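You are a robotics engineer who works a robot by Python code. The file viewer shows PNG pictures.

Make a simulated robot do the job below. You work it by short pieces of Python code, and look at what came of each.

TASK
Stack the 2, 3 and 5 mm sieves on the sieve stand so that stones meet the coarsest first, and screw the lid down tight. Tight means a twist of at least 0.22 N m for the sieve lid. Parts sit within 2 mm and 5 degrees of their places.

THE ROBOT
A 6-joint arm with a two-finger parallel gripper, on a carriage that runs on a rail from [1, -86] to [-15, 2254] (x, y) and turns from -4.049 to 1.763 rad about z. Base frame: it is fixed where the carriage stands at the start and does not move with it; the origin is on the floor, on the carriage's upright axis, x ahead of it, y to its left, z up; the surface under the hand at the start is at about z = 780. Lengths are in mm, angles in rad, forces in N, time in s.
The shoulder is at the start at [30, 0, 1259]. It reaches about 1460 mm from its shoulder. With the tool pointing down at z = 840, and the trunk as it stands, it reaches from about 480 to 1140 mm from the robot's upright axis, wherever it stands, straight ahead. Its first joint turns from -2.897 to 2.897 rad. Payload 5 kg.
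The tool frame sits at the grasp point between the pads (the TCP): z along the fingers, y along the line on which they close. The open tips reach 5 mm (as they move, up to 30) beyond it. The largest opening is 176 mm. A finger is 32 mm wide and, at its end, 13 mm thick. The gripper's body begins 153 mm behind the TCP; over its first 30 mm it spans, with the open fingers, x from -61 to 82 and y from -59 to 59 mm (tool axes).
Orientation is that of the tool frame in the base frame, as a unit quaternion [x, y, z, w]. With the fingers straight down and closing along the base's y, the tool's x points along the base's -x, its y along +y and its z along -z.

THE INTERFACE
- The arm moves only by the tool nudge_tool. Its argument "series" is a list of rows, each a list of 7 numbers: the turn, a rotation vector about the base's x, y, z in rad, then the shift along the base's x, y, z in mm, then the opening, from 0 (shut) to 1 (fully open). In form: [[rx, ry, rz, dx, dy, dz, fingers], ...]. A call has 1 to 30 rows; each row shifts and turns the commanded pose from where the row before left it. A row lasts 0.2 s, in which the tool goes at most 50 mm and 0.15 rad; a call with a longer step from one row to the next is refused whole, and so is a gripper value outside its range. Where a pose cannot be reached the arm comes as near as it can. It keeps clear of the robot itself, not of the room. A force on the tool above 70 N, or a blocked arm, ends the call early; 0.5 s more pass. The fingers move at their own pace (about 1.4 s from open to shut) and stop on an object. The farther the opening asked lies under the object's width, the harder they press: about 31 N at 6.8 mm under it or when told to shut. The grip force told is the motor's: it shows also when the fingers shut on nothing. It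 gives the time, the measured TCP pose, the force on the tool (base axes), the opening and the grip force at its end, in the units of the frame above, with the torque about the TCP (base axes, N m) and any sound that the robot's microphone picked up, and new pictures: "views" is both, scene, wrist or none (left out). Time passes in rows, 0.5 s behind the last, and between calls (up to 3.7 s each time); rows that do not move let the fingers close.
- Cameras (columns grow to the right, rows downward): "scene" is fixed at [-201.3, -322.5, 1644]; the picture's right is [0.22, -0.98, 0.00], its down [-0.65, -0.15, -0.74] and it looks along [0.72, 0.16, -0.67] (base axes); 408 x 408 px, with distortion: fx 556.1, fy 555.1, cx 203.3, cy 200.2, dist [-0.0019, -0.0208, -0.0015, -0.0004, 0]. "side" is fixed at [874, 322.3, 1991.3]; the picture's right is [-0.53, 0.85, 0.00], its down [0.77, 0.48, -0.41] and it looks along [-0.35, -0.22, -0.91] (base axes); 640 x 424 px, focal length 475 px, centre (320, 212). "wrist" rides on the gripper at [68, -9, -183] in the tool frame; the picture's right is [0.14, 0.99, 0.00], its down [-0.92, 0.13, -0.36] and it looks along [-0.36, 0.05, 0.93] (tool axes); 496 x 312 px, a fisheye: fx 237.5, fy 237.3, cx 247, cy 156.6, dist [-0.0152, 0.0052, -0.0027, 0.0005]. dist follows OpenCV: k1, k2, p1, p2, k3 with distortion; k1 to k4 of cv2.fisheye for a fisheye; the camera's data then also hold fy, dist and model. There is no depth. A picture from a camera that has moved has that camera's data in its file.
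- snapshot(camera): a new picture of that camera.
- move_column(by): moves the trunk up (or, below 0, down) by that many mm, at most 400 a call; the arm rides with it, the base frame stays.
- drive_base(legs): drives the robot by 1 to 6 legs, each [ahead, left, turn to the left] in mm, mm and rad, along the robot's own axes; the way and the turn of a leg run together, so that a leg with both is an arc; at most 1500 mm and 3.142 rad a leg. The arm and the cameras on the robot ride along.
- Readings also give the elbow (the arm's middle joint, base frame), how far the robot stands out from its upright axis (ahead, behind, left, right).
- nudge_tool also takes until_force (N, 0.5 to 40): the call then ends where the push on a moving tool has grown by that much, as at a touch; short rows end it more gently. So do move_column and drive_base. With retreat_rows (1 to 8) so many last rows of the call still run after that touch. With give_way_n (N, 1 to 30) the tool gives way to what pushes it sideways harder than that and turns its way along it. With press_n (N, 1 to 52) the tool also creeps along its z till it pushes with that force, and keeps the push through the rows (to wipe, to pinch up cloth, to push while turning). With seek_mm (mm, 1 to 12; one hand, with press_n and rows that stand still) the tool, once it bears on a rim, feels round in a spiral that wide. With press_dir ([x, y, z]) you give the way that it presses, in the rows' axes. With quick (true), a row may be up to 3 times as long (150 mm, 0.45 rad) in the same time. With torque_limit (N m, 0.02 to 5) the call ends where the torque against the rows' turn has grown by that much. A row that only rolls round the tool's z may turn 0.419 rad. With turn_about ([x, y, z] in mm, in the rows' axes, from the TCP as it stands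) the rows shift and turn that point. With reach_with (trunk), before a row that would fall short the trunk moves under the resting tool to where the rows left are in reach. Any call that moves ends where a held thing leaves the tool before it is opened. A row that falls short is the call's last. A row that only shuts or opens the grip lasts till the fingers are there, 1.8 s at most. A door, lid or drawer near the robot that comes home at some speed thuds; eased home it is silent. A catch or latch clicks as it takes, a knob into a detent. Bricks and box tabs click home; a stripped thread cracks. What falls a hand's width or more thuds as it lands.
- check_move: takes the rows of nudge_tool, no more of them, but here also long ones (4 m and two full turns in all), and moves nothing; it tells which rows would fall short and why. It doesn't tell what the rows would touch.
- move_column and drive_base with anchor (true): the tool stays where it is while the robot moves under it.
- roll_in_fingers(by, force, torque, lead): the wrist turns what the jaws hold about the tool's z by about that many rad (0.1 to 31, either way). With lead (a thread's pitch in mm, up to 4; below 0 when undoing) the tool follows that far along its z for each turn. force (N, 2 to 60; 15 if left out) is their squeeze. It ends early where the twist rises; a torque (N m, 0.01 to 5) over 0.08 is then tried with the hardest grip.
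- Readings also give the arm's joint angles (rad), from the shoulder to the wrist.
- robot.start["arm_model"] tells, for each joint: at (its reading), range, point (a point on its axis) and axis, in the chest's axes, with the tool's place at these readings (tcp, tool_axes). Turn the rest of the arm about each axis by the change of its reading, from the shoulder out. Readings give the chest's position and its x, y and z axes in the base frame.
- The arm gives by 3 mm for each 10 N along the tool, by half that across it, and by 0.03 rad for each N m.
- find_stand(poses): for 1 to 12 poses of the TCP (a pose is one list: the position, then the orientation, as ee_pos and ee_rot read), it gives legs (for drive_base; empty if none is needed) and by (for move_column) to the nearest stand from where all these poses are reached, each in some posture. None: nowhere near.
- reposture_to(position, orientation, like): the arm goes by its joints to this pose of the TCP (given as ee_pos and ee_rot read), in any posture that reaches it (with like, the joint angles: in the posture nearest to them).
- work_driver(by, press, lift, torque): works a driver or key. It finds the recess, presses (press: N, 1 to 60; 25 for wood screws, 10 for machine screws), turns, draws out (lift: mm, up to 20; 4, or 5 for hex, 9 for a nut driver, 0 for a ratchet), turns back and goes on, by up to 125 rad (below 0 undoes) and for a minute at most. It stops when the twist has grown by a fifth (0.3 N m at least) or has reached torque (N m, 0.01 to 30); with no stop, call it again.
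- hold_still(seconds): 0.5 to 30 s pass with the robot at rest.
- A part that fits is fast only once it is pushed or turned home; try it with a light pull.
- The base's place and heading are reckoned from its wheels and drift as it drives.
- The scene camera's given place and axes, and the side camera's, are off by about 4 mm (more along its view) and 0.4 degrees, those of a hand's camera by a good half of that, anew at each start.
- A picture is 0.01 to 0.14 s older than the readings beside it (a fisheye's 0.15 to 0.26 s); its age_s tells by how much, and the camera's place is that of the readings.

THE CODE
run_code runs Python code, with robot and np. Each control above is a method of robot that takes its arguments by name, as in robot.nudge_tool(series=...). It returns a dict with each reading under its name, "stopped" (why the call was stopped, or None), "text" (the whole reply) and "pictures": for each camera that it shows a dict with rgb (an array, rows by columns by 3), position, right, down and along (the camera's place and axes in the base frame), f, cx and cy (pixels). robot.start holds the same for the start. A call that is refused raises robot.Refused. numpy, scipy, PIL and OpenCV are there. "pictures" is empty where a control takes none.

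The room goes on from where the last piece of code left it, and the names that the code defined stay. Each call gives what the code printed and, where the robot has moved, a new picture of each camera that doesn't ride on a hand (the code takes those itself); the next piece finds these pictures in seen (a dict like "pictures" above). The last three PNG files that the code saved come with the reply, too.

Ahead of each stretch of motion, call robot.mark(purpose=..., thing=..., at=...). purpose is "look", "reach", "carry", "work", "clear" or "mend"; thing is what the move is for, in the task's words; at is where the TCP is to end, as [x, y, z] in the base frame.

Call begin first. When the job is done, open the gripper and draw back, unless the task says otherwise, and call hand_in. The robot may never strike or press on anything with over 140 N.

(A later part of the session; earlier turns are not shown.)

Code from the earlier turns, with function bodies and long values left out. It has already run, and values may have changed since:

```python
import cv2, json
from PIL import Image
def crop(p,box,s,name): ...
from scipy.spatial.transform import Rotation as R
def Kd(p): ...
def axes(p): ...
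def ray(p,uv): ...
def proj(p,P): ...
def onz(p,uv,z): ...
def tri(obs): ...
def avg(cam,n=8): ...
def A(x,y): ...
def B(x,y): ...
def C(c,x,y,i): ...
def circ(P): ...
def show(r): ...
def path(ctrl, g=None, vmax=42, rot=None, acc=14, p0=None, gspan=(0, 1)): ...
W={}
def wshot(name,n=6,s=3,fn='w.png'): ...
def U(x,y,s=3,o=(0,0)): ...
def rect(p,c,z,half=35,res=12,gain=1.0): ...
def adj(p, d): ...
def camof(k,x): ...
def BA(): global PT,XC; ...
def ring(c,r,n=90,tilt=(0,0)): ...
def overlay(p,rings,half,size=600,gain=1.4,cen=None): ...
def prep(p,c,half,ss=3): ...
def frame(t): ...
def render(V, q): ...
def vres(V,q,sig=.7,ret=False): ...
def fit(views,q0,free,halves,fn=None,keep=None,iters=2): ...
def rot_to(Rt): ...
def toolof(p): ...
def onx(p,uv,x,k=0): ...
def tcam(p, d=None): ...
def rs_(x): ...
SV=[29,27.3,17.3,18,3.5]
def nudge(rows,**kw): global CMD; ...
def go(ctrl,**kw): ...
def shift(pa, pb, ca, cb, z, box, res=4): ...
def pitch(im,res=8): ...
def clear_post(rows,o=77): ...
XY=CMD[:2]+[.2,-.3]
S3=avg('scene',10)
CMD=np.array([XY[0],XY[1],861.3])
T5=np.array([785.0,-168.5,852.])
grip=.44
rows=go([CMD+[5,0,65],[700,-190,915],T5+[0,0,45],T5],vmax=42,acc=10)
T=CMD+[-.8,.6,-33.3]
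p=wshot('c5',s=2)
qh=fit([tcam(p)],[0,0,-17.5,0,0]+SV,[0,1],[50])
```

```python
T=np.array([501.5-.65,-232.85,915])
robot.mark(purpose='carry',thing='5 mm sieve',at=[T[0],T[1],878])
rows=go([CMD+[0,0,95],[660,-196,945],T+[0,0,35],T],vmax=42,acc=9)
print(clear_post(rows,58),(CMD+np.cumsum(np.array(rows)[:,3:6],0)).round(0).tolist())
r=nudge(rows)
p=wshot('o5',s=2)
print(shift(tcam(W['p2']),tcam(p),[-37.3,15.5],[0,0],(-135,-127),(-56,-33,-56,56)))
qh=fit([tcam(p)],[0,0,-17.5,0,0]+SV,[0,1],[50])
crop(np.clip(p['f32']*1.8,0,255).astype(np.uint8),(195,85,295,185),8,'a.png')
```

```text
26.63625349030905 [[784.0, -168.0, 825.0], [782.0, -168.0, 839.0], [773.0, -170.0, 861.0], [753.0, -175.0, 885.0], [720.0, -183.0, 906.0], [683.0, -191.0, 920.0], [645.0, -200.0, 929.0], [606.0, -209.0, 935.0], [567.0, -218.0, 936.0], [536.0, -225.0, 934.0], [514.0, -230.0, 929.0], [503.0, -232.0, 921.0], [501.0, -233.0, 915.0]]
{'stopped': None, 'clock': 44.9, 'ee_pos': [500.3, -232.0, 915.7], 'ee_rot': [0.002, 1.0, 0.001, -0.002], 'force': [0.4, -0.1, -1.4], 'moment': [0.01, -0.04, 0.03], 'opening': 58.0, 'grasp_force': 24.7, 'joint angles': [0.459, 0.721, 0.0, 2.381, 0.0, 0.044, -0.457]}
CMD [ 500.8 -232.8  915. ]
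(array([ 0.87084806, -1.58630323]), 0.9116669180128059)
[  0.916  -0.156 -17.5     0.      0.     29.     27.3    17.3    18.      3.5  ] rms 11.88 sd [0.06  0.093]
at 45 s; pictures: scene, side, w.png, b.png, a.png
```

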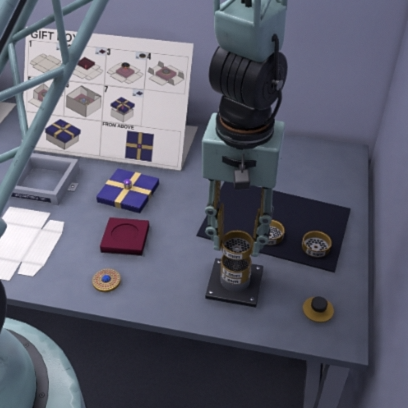

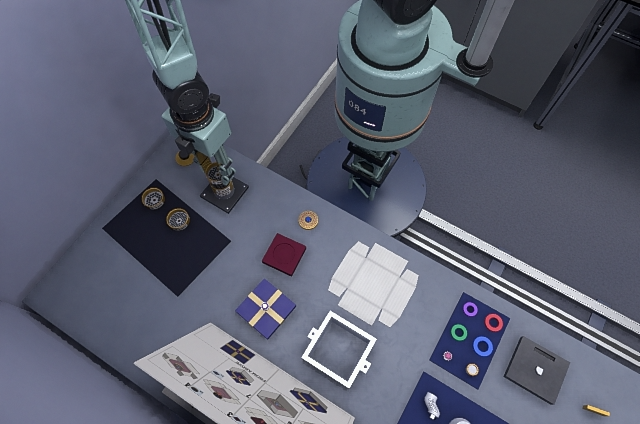

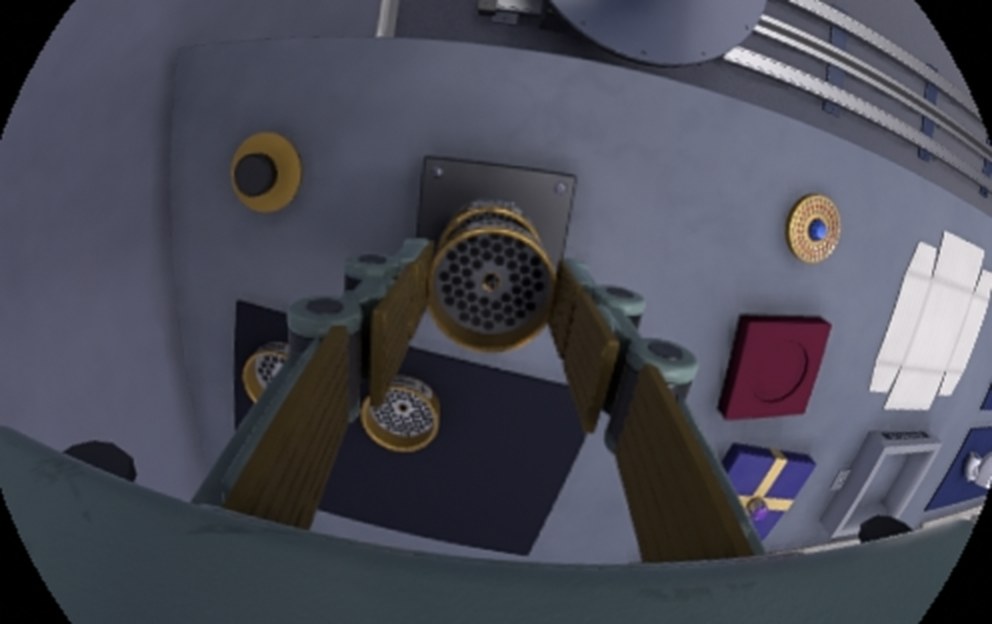

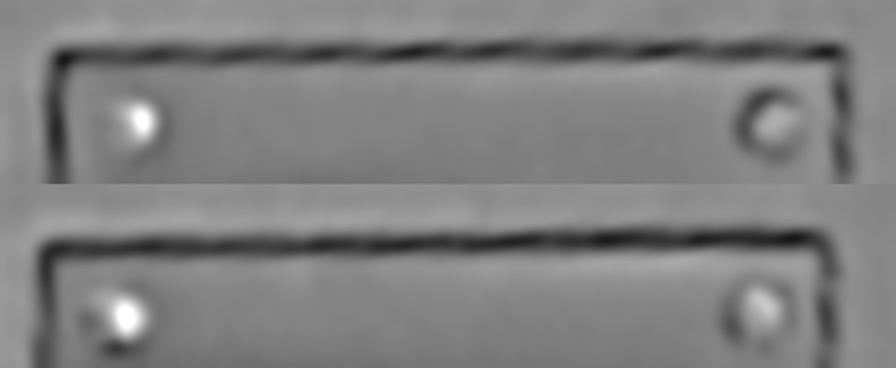

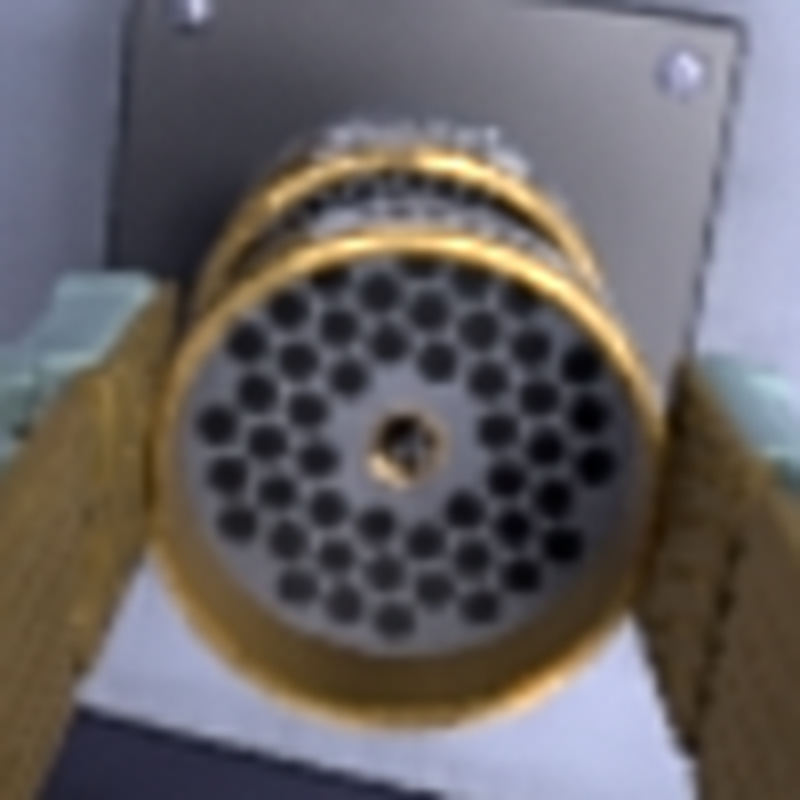

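```python
rows=[[0,0,0,0,-.55,-.7,grip],[0,0,0,0,-.45,-1.3,grip]]+[[0,0,0,0,0,-2,grip]]*5+[[0,0,0,0,0,-3.3,grip]]+[[0,0,0,0,0,-4.4,grip]]*3+[[0,0,0,0,0,-3,grip]]+[[0,0,0,0,0,-1.5,grip]]*9
XY=CMD[:2]+[0,-1.0]
r=nudge(rows,until_force=6)
p=wshot('d5');print(toolof(p)[0])
print(shift(tcam(W['p2']),tcam(p),[-37.3,15.5],[0,0],(-135,-90.5),(-56,-36,-56,56)))
S3=avg('scene',10);crop(np.clip(S3['f32']*1.6,0,255).astype(np.uint8),(200,235,275,310),12,'a.png')
# the lid in all views
def wcam(k):
    q=tcam(W[k]);q['position']=q['position']+W[k]['ee'];return q
rg=[ring([472.5,-398.5,785],29,50),ring([472.5,-398.5,804],14,30),ring([472.5,-398.5,785],14,30)]
Image.fromarray(np.vstack([np.hstack([overlay(camof('scene',XC),rg,20,480),overlay(camof('side',XC),rg,16,480),overlay(wcam('c3'),rg,26,480,2)]),np.hstack([overlay(wcam(k),rg,30,480,2) for k in('d2','p2','d5')])])).save('b.png')
```

```text
{'stopped': "stopped in row 16: the force on the tool changed by as much as was asked; the commanded pose now lies on the row's line, as far along as the tool got", 'clock': 48.5, 'ee_pos': [500.4, -234.0, 881.8], 'ee_rot': [0.002, 1.0, 0.001, -0.002], 'force': [0.5, 0.8, 0.4], 'moment': [0.02, 0.05, 0.0], 'opening': 58.0, 'grasp_force': 24.8, 'joint angles': [0.461, 0.785, 0.0, 2.377, -0.005, -0.019, -0.452]}
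   stopped in row 16: the force on the tool changed by as much as was asked; the commanded pose now lies on the row's line, as far along as the tool got
CMD [ 500.4 -234.   881.8]
[ 500.8952841 -231.9723667  881.8578909]
(array([0.90960824, 0.49762213]), 0.904517947837365)
at 49 s; pictures: scene, side, w.png, a.png, b.png
```

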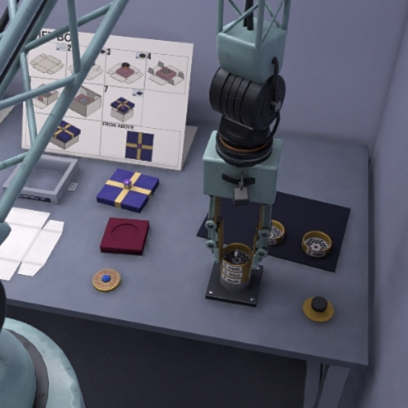

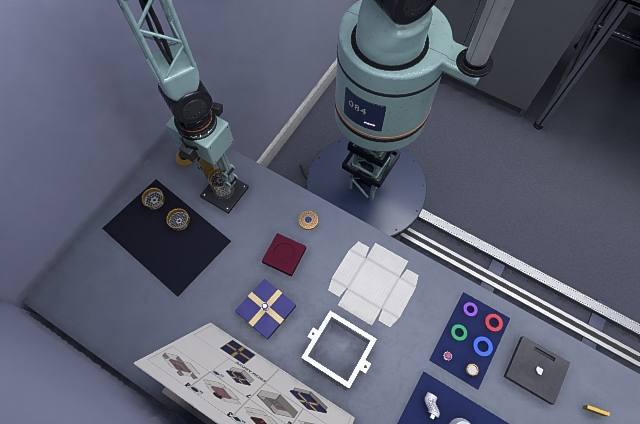

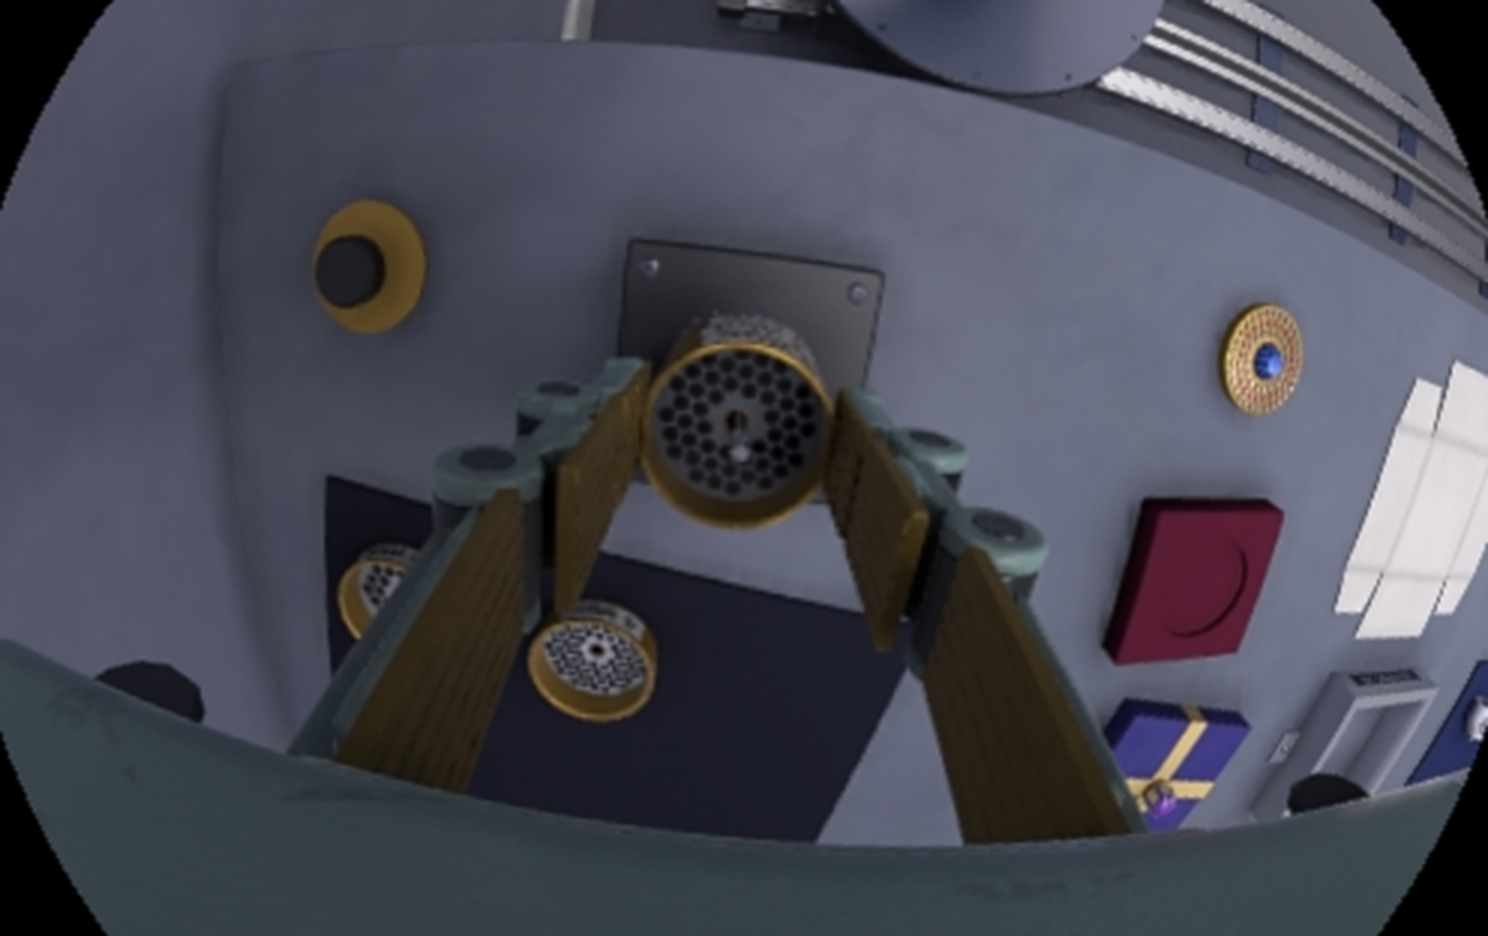

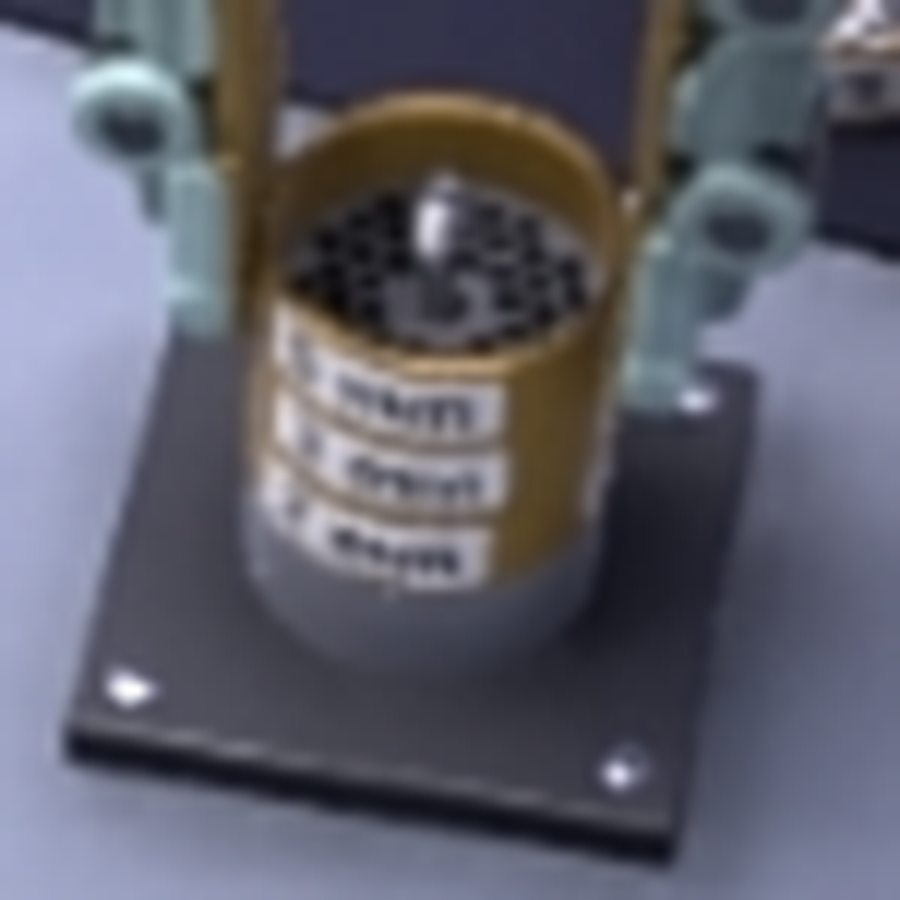

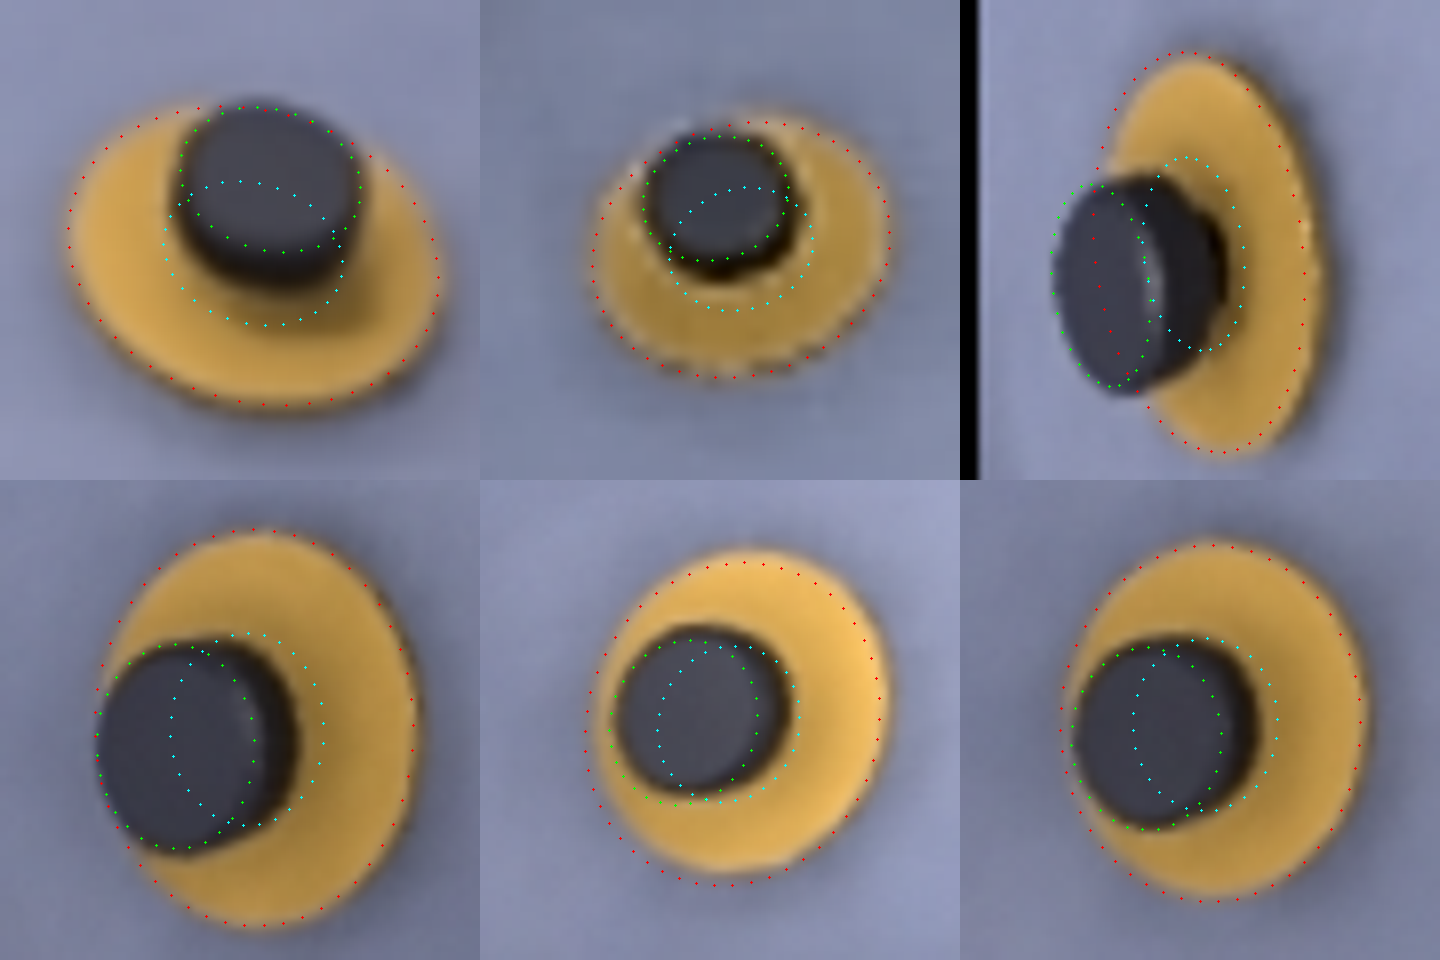

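```python
render_s=render
def render_l(V,q):
    # q: knob top centre, rotvec x,y, disc R, knob R, disc depth, knob height, unused
    M=frame(q[3:5]);o=(V['o']-q[:3])@M;d=V['d']@M;Rd,Rk,hd,hk=q[5:9];w=V['mmpx']/V['ss']*.6
    sg=lambda x:.5+.5*np.tanh(x/w)
    at=lambda z:o[:2]+d[:,:2]*((z-o[2])/d[:,2])[:,None]
    P0,Pd,Pb=at(0),at(-hd),at(-hk);r0=np.hypot(*P0.T);rd=np.hypot(*Pd.T)
    e=Pb-P0;t=np.clip(-(P0*e).sum(1)/((e*e).sum(1)+1e-9),0,1);rs=np.hypot(*(P0+e*t[:,None]).T)
    top,kn,di=sg(Rk-r0),sg(Rk-rs),sg(Rd-rd);a0=np.arctan2(P0[:,1],P0[:,0]);ad=np.arctan2(Pd[:,1],Pd[:,0])
    return [((1-kn)*(1-di),ad,16),((1-kn)*di,ad,12),(kn-top,a0,6),(top,a0,3)],np.minimum(rd,rs+Rd-Rk)
render=render_l
ql=fit([camof('scene',XC),camof('side',XC)],[472.5,-398.5,804,0,0,29,14.5,20,11,0],[0,1,2,5,6,7,8],[24,18],'a.png')
for k in ('c3','h3','d2','d3','d5','o5'):
    q=ql.copy();q[:3]-=W[k]['ee']+[0,0,3];q=fit([tcam(W[k])],q,[0,1,2,6,7,8],[32]);print(k,(q[:3]+W[k]['ee']).round(1))
```

```text
[ 471.554 -399.027  806.074    0.       0.      29.08    14.689   19.911   12.352    0.   ] rms 7.72 sd [0.249 0.149 0.468 0.204 0.181 0.543 0.76 ]
[  -9.433 -294.49   -13.033    0.       0.      29.08    14.721   20.507   16.146    0.   ] rms 6.01 sd [0.373 1.836 1.26  0.159 0.409 0.396]
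c3 [ 474.1 -399.6  802. ]
[  -8.248 -294.518  -48.491    0.       0.      29.08    14.68    20.088   13.839    0.   ] rms 5.32 sd [0.363 1.748 1.417 0.161 0.417 0.391]
h3 [ 473.6 -397.5  799.2]
[ -29.409 -165.73   -44.255    0.       0.      29.08    15.019   19.384   10.327    0.   ] rms 3.85 sd [0.099 0.387 0.575 0.077 0.275 0.301]
d2 [ 473.2 -398.9  802.3]
[ -29.022 -166.169  -61.33     0.       0.      29.08    15.067   19.313   10.057    0.   ] rms 3.92 sd [0.099 0.383 0.618 0.082 0.255 0.344]
d3 [ 473.4 -399.4  800.2]
[ -28.187 -165.148  -80.213    0.       0.      29.08    14.952   19.899   10.731    0.   ] rms 3.77 sd [0.104 0.39  0.679 0.087 0.302 0.388]
d5 [ 472.2 -399.1  801.6]
[ -28.368 -167.646 -114.901    0.       0.      29.08    14.859   20.276   11.34     0.   ] rms 3.88 sd [0.11  0.422 0.796 0.094 0.397 0.497]
o5 [ 471.9 -399.6  800.8]
at 49 s; pictures: a.png
```

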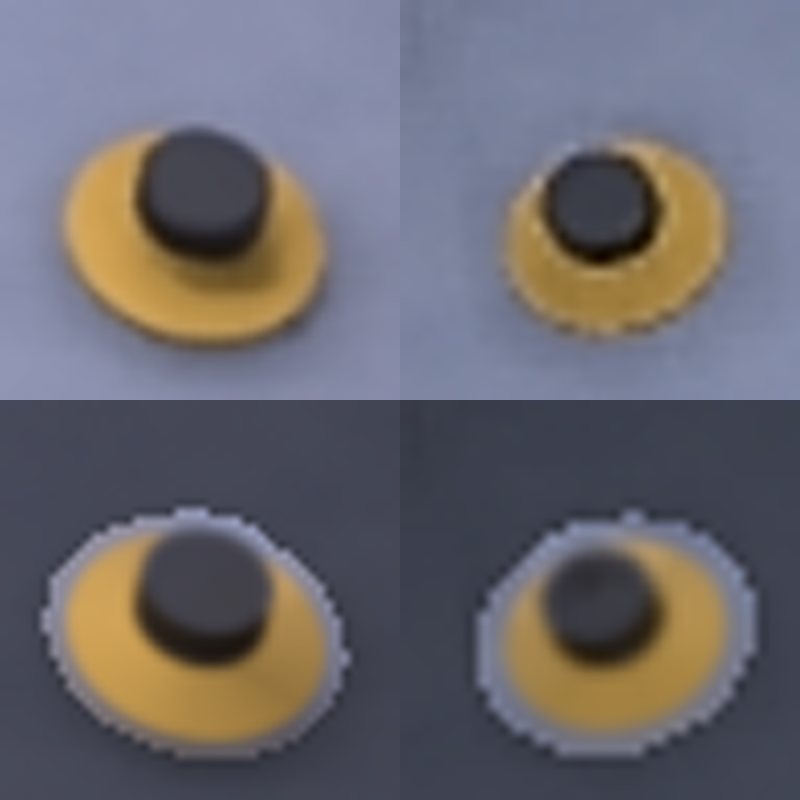

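```python
CMD=np.array([XY[0],XY[1],881.0])
TL=np.array([472.2,-398.8,945.])
grip=.42
rows=go([CMD+[0,0,62],[499,-250,950],TL],g=.29,gspan=(.5,1),vmax=36,acc=9)
print(clear_post(rows,74),(CMD+np.cumsum(np.array(rows)[:,3:6],0)).round(0).tolist())
assert clear_post(rows,74)>14
robot.mark(purpose='clear',thing='5 mm sieve',at=list(CMD))
r=nudge([[0,0,0,0,0,0,.42]])
robot.mark(purpose='reach',thing='sieve lid',at=[TL[0],TL[1],816])
r=nudge(rows)
last=robot.move_column(by=-95);show(last);CMD=CMD+[0,0,-95];print(last['chest position'])
p=wshot('hl',s=2)
ql=fit([tcam(p)],[0,0,-50,0,0,29.05,14.9,19.8,10.5,0],[0,1,2],[44],'a.png')
S4=avg('scene',10);D4=avg('side',10)
render=render_s
qs=fit([adj(S4,XC[:6])],[501.2,-233.2,868.3,0,0]+SV,[1,2,3,4],[26],'b.png')
render=render_l
```

```text
26.614006357956306 [[501.0, -234.0, 887.0], [501.0, -235.0, 901.0], [500.0, -241.0, 922.0], [496.0, -264.0, 939.0], [491.0, -296.0, 945.0], [485.0, -328.0, 946.0], [480.0, -358.0, 946.0], [476.0, -379.0, 946.0], [473.0, -393.0, 945.0], [472.0, -399.0, 945.0]]
{'stopped': None, 'clock': 49.3, 'ee_pos': [500.6, -234.0, 882.1], 'ee_rot': [0.002, 1.0, 0.001, -0.002], 'force': [-0.3, 0.4, -0.7], 'moment': [0.0, -0.01, -0.03], 'opening': 73.7, 'grasp_force': 0.0, 'joint angles': [0.463, 0.785, 0.0, 2.375, -0.005, -0.017, -0.456]}
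   mean force: [0.38, 0.5, -0.23]
CMD [ 500.8 -233.8  881. ]
{'stopped': None, 'clock': 51.7, 'ee_pos': [470.4, -398.8, 946.4], 'ee_rot': [0.0, 1.0, 0.001, 0.003], 'force': [0.6, -0.2, -0.1], 'moment': [0.03, 0.04, 0.0], 'opening': 51.2, 'grasp_force': 0.0, 'joint angles': [0.738, 0.695, 0.0, 2.234, 0.021, 0.209, -0.757]}
CMD [ 472.2 -398.8  945. ]
{'stopped': None, 'clock': 53.5, 'ee_pos': [471.2, -399.3, 850.5], 'ee_rot': [0.0, 1.0, -0.002, 0.001], 'force': [0.1, -0.2, 0.0], 'moment': [0.01, 0.01, -0.04], 'opening': 51.2, 'grasp_force': 0.1, 'joint angles': [0.735, 0.695, 0.0, 2.234, 0.002, 0.209, -0.738]}
[0.5, 0.9, 1164.5]
[  0.331   0.565 -49.501   0.      0.     29.05   14.9    19.8    10.5     0.   ] rms 5.26 sd [0.112 0.049 0.344]
[ 501.2   -233.267  867.285   -0.02    -0.02    29.      27.3     17.3     18.       3.5  ] rms 14.23 sd [0.356 0.531 0.023 0.022]
at 53 s; pictures: scene, side, w.png, a.png, b.png
```

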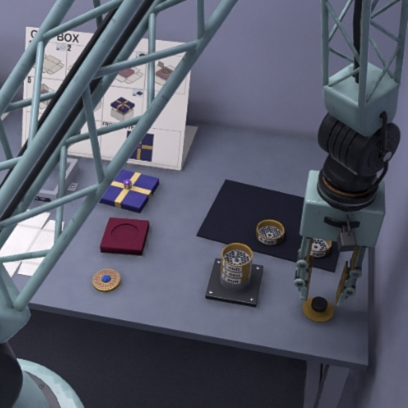

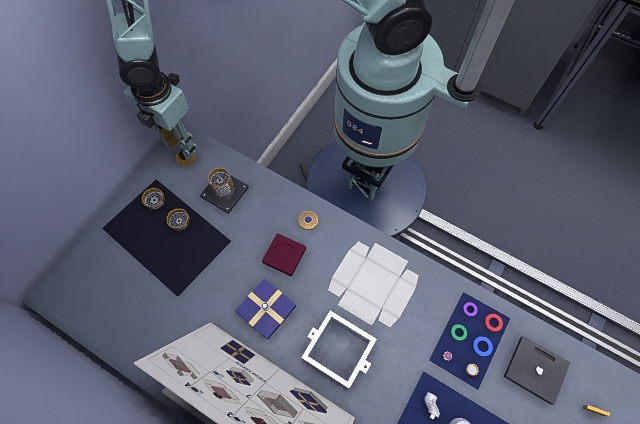

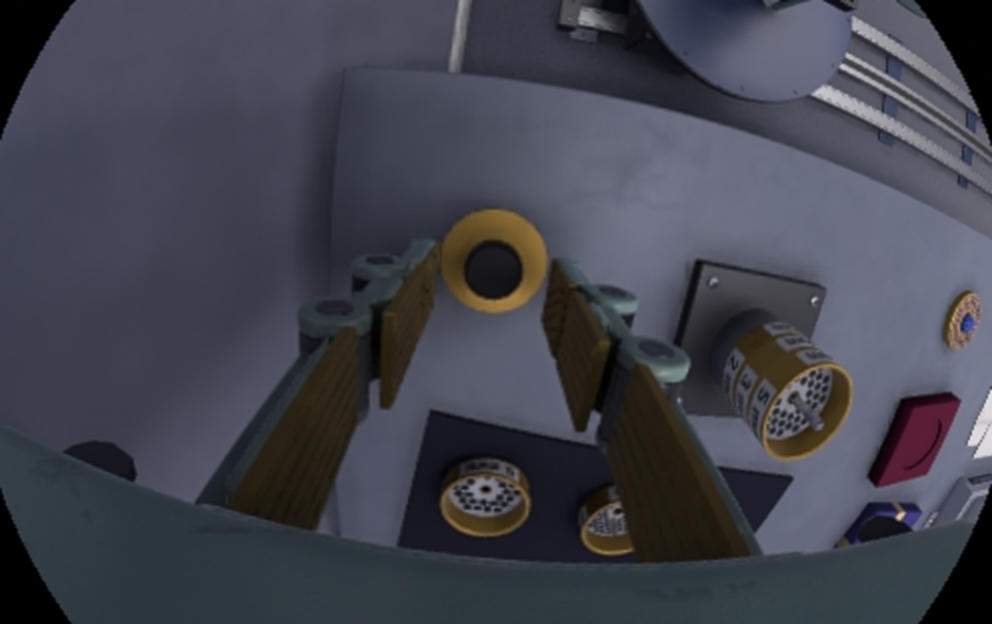

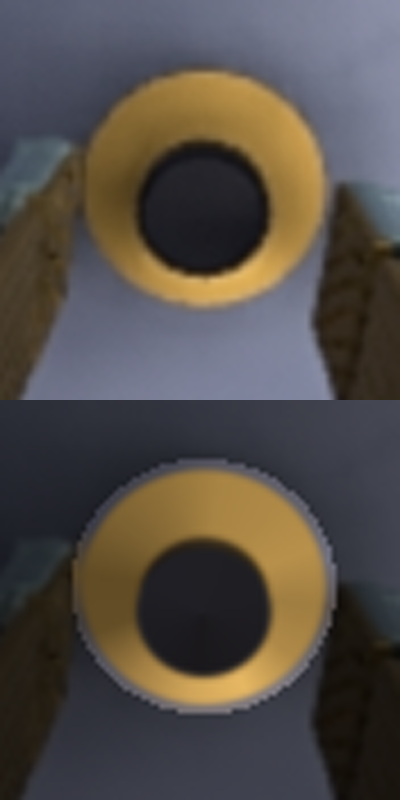

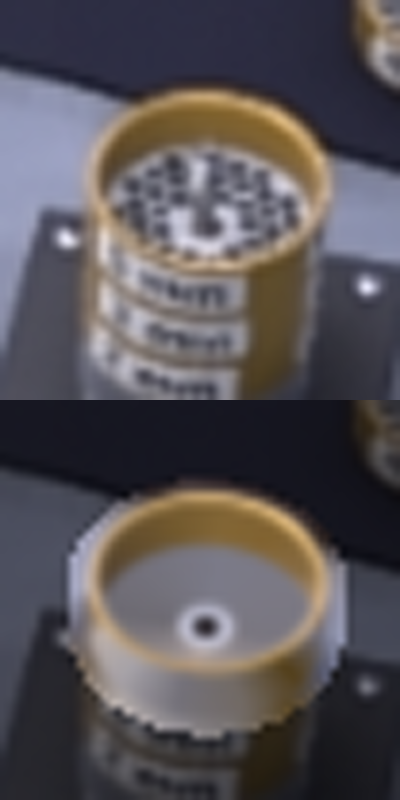

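```python
T=CMD+[.3,.5,-33.5]
r=nudge(go([T],vmax=14,acc=5)+[[0,0,0,0,0,0,.10]])
p=wshot('cl')
qh=fit([tcam(p)],[0,0,-16,0,0,29.05,14.9,19.8,10.5,0],[0,1,2],[50],'a.png')
crop(np.clip(p['f32']*1.6,0,255).astype(np.uint8),(335,120,465,250),8,'b.png')
```

```text
{'stopped': None, 'clock': 55.5, 'ee_pos': [471.1, -397.6, 818.0], 'ee_rot': [0.0, 1.0, -0.002, 0.001], 'force': [1.0, 0.7, 0.4], 'moment': [-0.01, -0.01, 0.02], 'opening': 29.7, 'grasp_force': 30.7, 'joint angles': [0.735, 0.75, 0.0, 2.234, 0.003, 0.154, -0.738]}
CMD [ 472.5 -398.3  816.5]
[  0.969  -0.461 -16.973   0.      0.     29.05   14.9    19.8    10.5     0.   ] rms 9.83 sd [0.214 0.12  0.592]
at 56 s; pictures: scene, side, w.png, a.png, b.png
```

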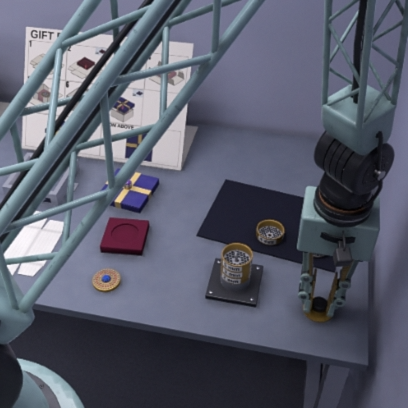

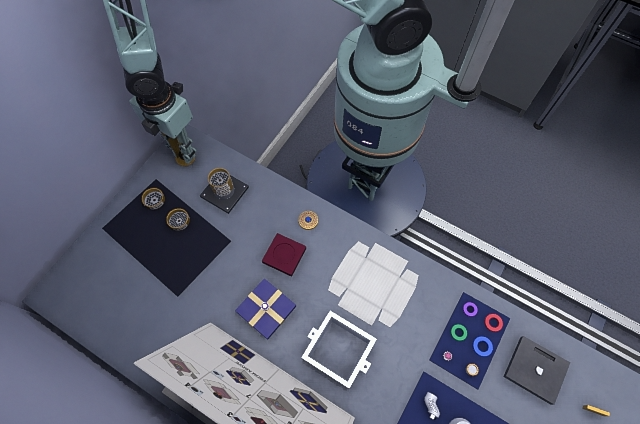

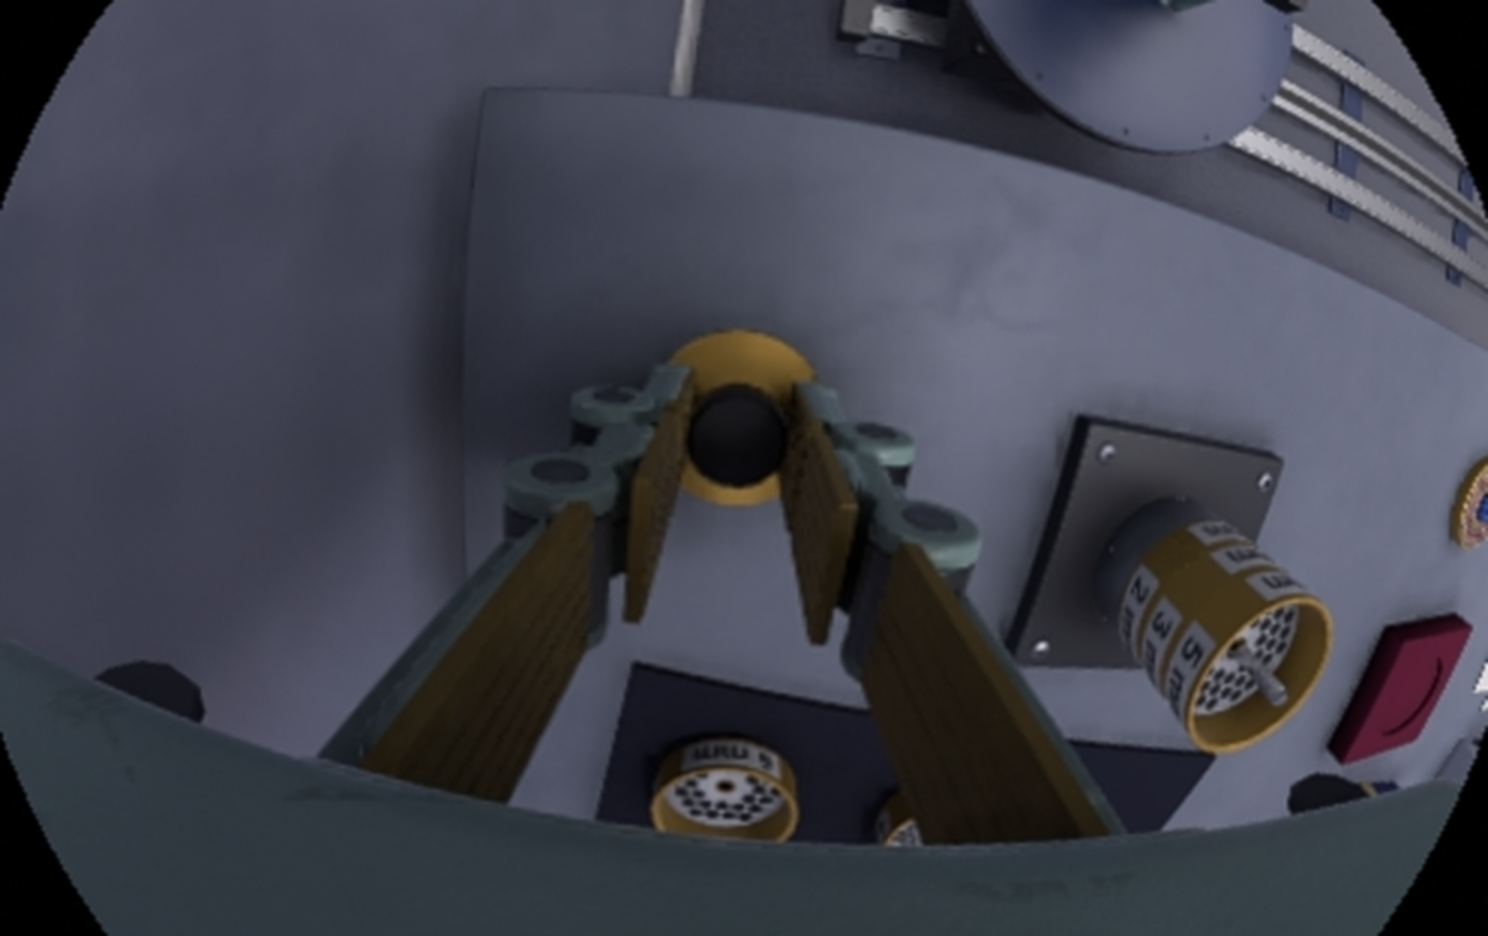

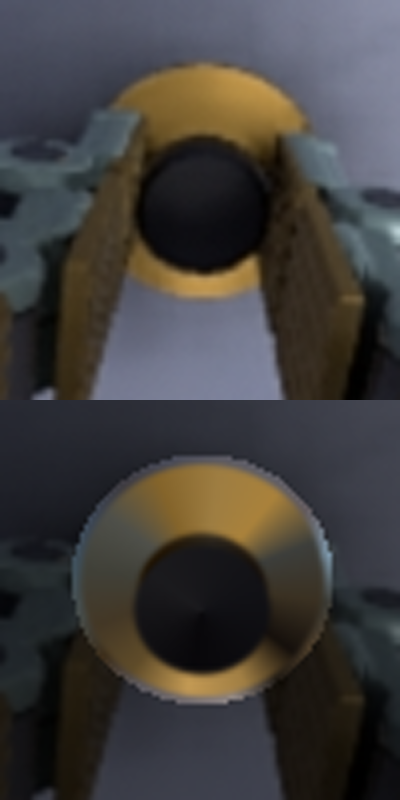

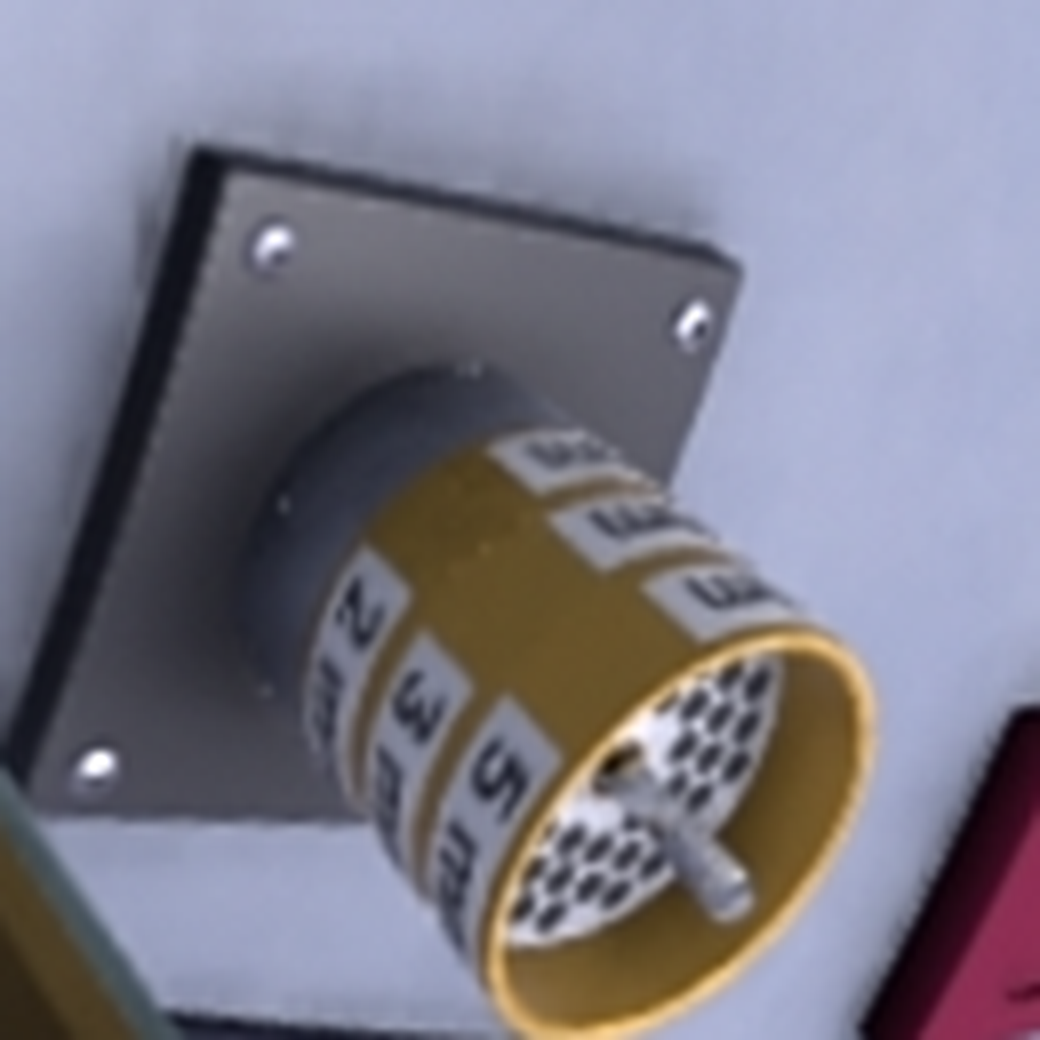

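```python
def band(hw=12.5):
    def k(V):
        P=V['o']+V['d']*((-25-V['o'][2])/V['d'][:,2])[:,None];h,w=V['img'].shape[:2]
        return (np.abs(cv2.resize(P[:,1].reshape(V['shape']),(w,h),interpolation=cv2.INTER_AREA))<hw).ravel()
    return k
LV=[29.05,14.9,19.8,10.5,0]
qh=fit([tcam(W['cl'])],[0.8,0,-16.5,0,0]+LV,[0,1,2],[50],keep=band())
YAW=2.4
off=R.from_rotvec([0,0,YAW]).apply([qh[0],qh[1],0])
T=np.array([501.5,-233.1,918.])-off
P=np.array([CMD,CMD+[0,5,115],[480,-350,945],T+[0,0,22],T])
from scipy.special import comb
t=np.linspace(0,1,600);Cv=sum(comb(4,i)*(t**i*(1-t)**(4-i))[:,None]*P[i] for i in range(5));s=np.r_[0,np.cumsum(np.linalg.norm(np.diff(Cv,axis=0),axis=1))]
v=np.array([6,15,24,28,27,24,20,17,15,13,12,11,10,9,8,7,6,5,4,3,2.]);f=np.r_[0,np.cumsum(v)]/v.sum()
Q=np.c_[[np.interp(f*s[-1],s,Cv[:,k]) for k in range(3)]].T
w=np.array([0,0,0,.5,.9]+[1]*14+[.8,.4]);w=w/w.sum()*YAW
rows=[[0,0,w[i],*(Q[i+1]-Q[i]),grip] for i in range(len(v))]
a=np.cumsum(w);pts=np.array([[-125,-25],[-125,15],[-61,-59],[61,-59],[-61,59],[80,0]])
wall=[(Q[i+1,1]+(np.sin(a[i])*pts[:,0]+np.cos(a[i])*pts[:,1]).min()+510).round() for i in range(len(v))]
print(w.max(),np.c_[Q[1:],a].round(1).tolist(),min(wall));ck=robot.check_move(series=rows)['text'];print(ck)
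assert min(wall)>35 and ck.startswith('every')
robot.mark(purpose='carry',thing='sieve lid',at=[T[0],T[1],905])
r=nudge(rows)
p=wshot('ol')
qh=fit([tcam(p)],[0.8,0,-16.5,0,0]+LV,[0,1,2],[50],keep=band())
crop(np.clip(p['f32']*1.6,0,255).astype(np.uint8),(185,55,305,175),8,'a.png')
```

```text
[  0.923  -0.196 -16.758   0.      0.     29.05   14.9    19.8    10.5     0.   ] rms 5.51 sd [0.142 0.095 0.386]
0.14457831325301207 [[472.5, -398.0, 822.1, 0.0], [472.6, -396.9, 836.0, 0.0], [473.0, -393.6, 858.2, 0.0], [474.2, -386.0, 883.1, 0.1], [476.4, -372.9, 904.4, 0.2], [479.3, -356.2, 918.9, 0.3], [482.3, -339.7, 927.0, 0.5], [485.1, -324.7, 931.3, 0.6], [487.6, -311.1, 933.6, 0.8], [489.8, -299.2, 934.6, 0.9], [491.8, -288.2, 934.8, 1.1], [493.7, -278.1, 934.4, 1.2], [495.4, -269.0, 933.5, 1.4], [497.0, -260.8, 932.3, 1.5], [498.3, -253.6, 930.8, 1.6], [499.5, -247.5, 929.0, 1.8], [500.4, -242.3, 926.9, 1.9], [501.2, -238.3, 924.7, 2.1], [501.7, -235.6, 922.2, 2.2], [502.0, -234.2, 919.8, 2.3], [502.0, -233.9, 918.0, 2.4]] 53.0
every row is in reach
{'stopped': None, 'clock': 60.3, 'ee_pos': [500.2, -234.3, 920.6], 'ee_rot': [0.932, -0.363, 0.0, -0.002], 'force': [-1.0, 0.4, -0.9], 'moment': [0.0, -0.01, 0.01], 'opening': 29.7, 'grasp_force': 30.7, 'joint angles': [0.463, 0.538, 0.0, 2.367, 0.005, 0.236, -2.866]}
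CMD [ 502.  -233.9  918. ]
[  0.124  -0.261 -14.26    0.      0.     29.05   14.9    19.8    10.5     0.   ] rms 13.18 sd [0.34  0.145 0.838]
at 60 s; pictures: scene, side, w.png, a.png
```

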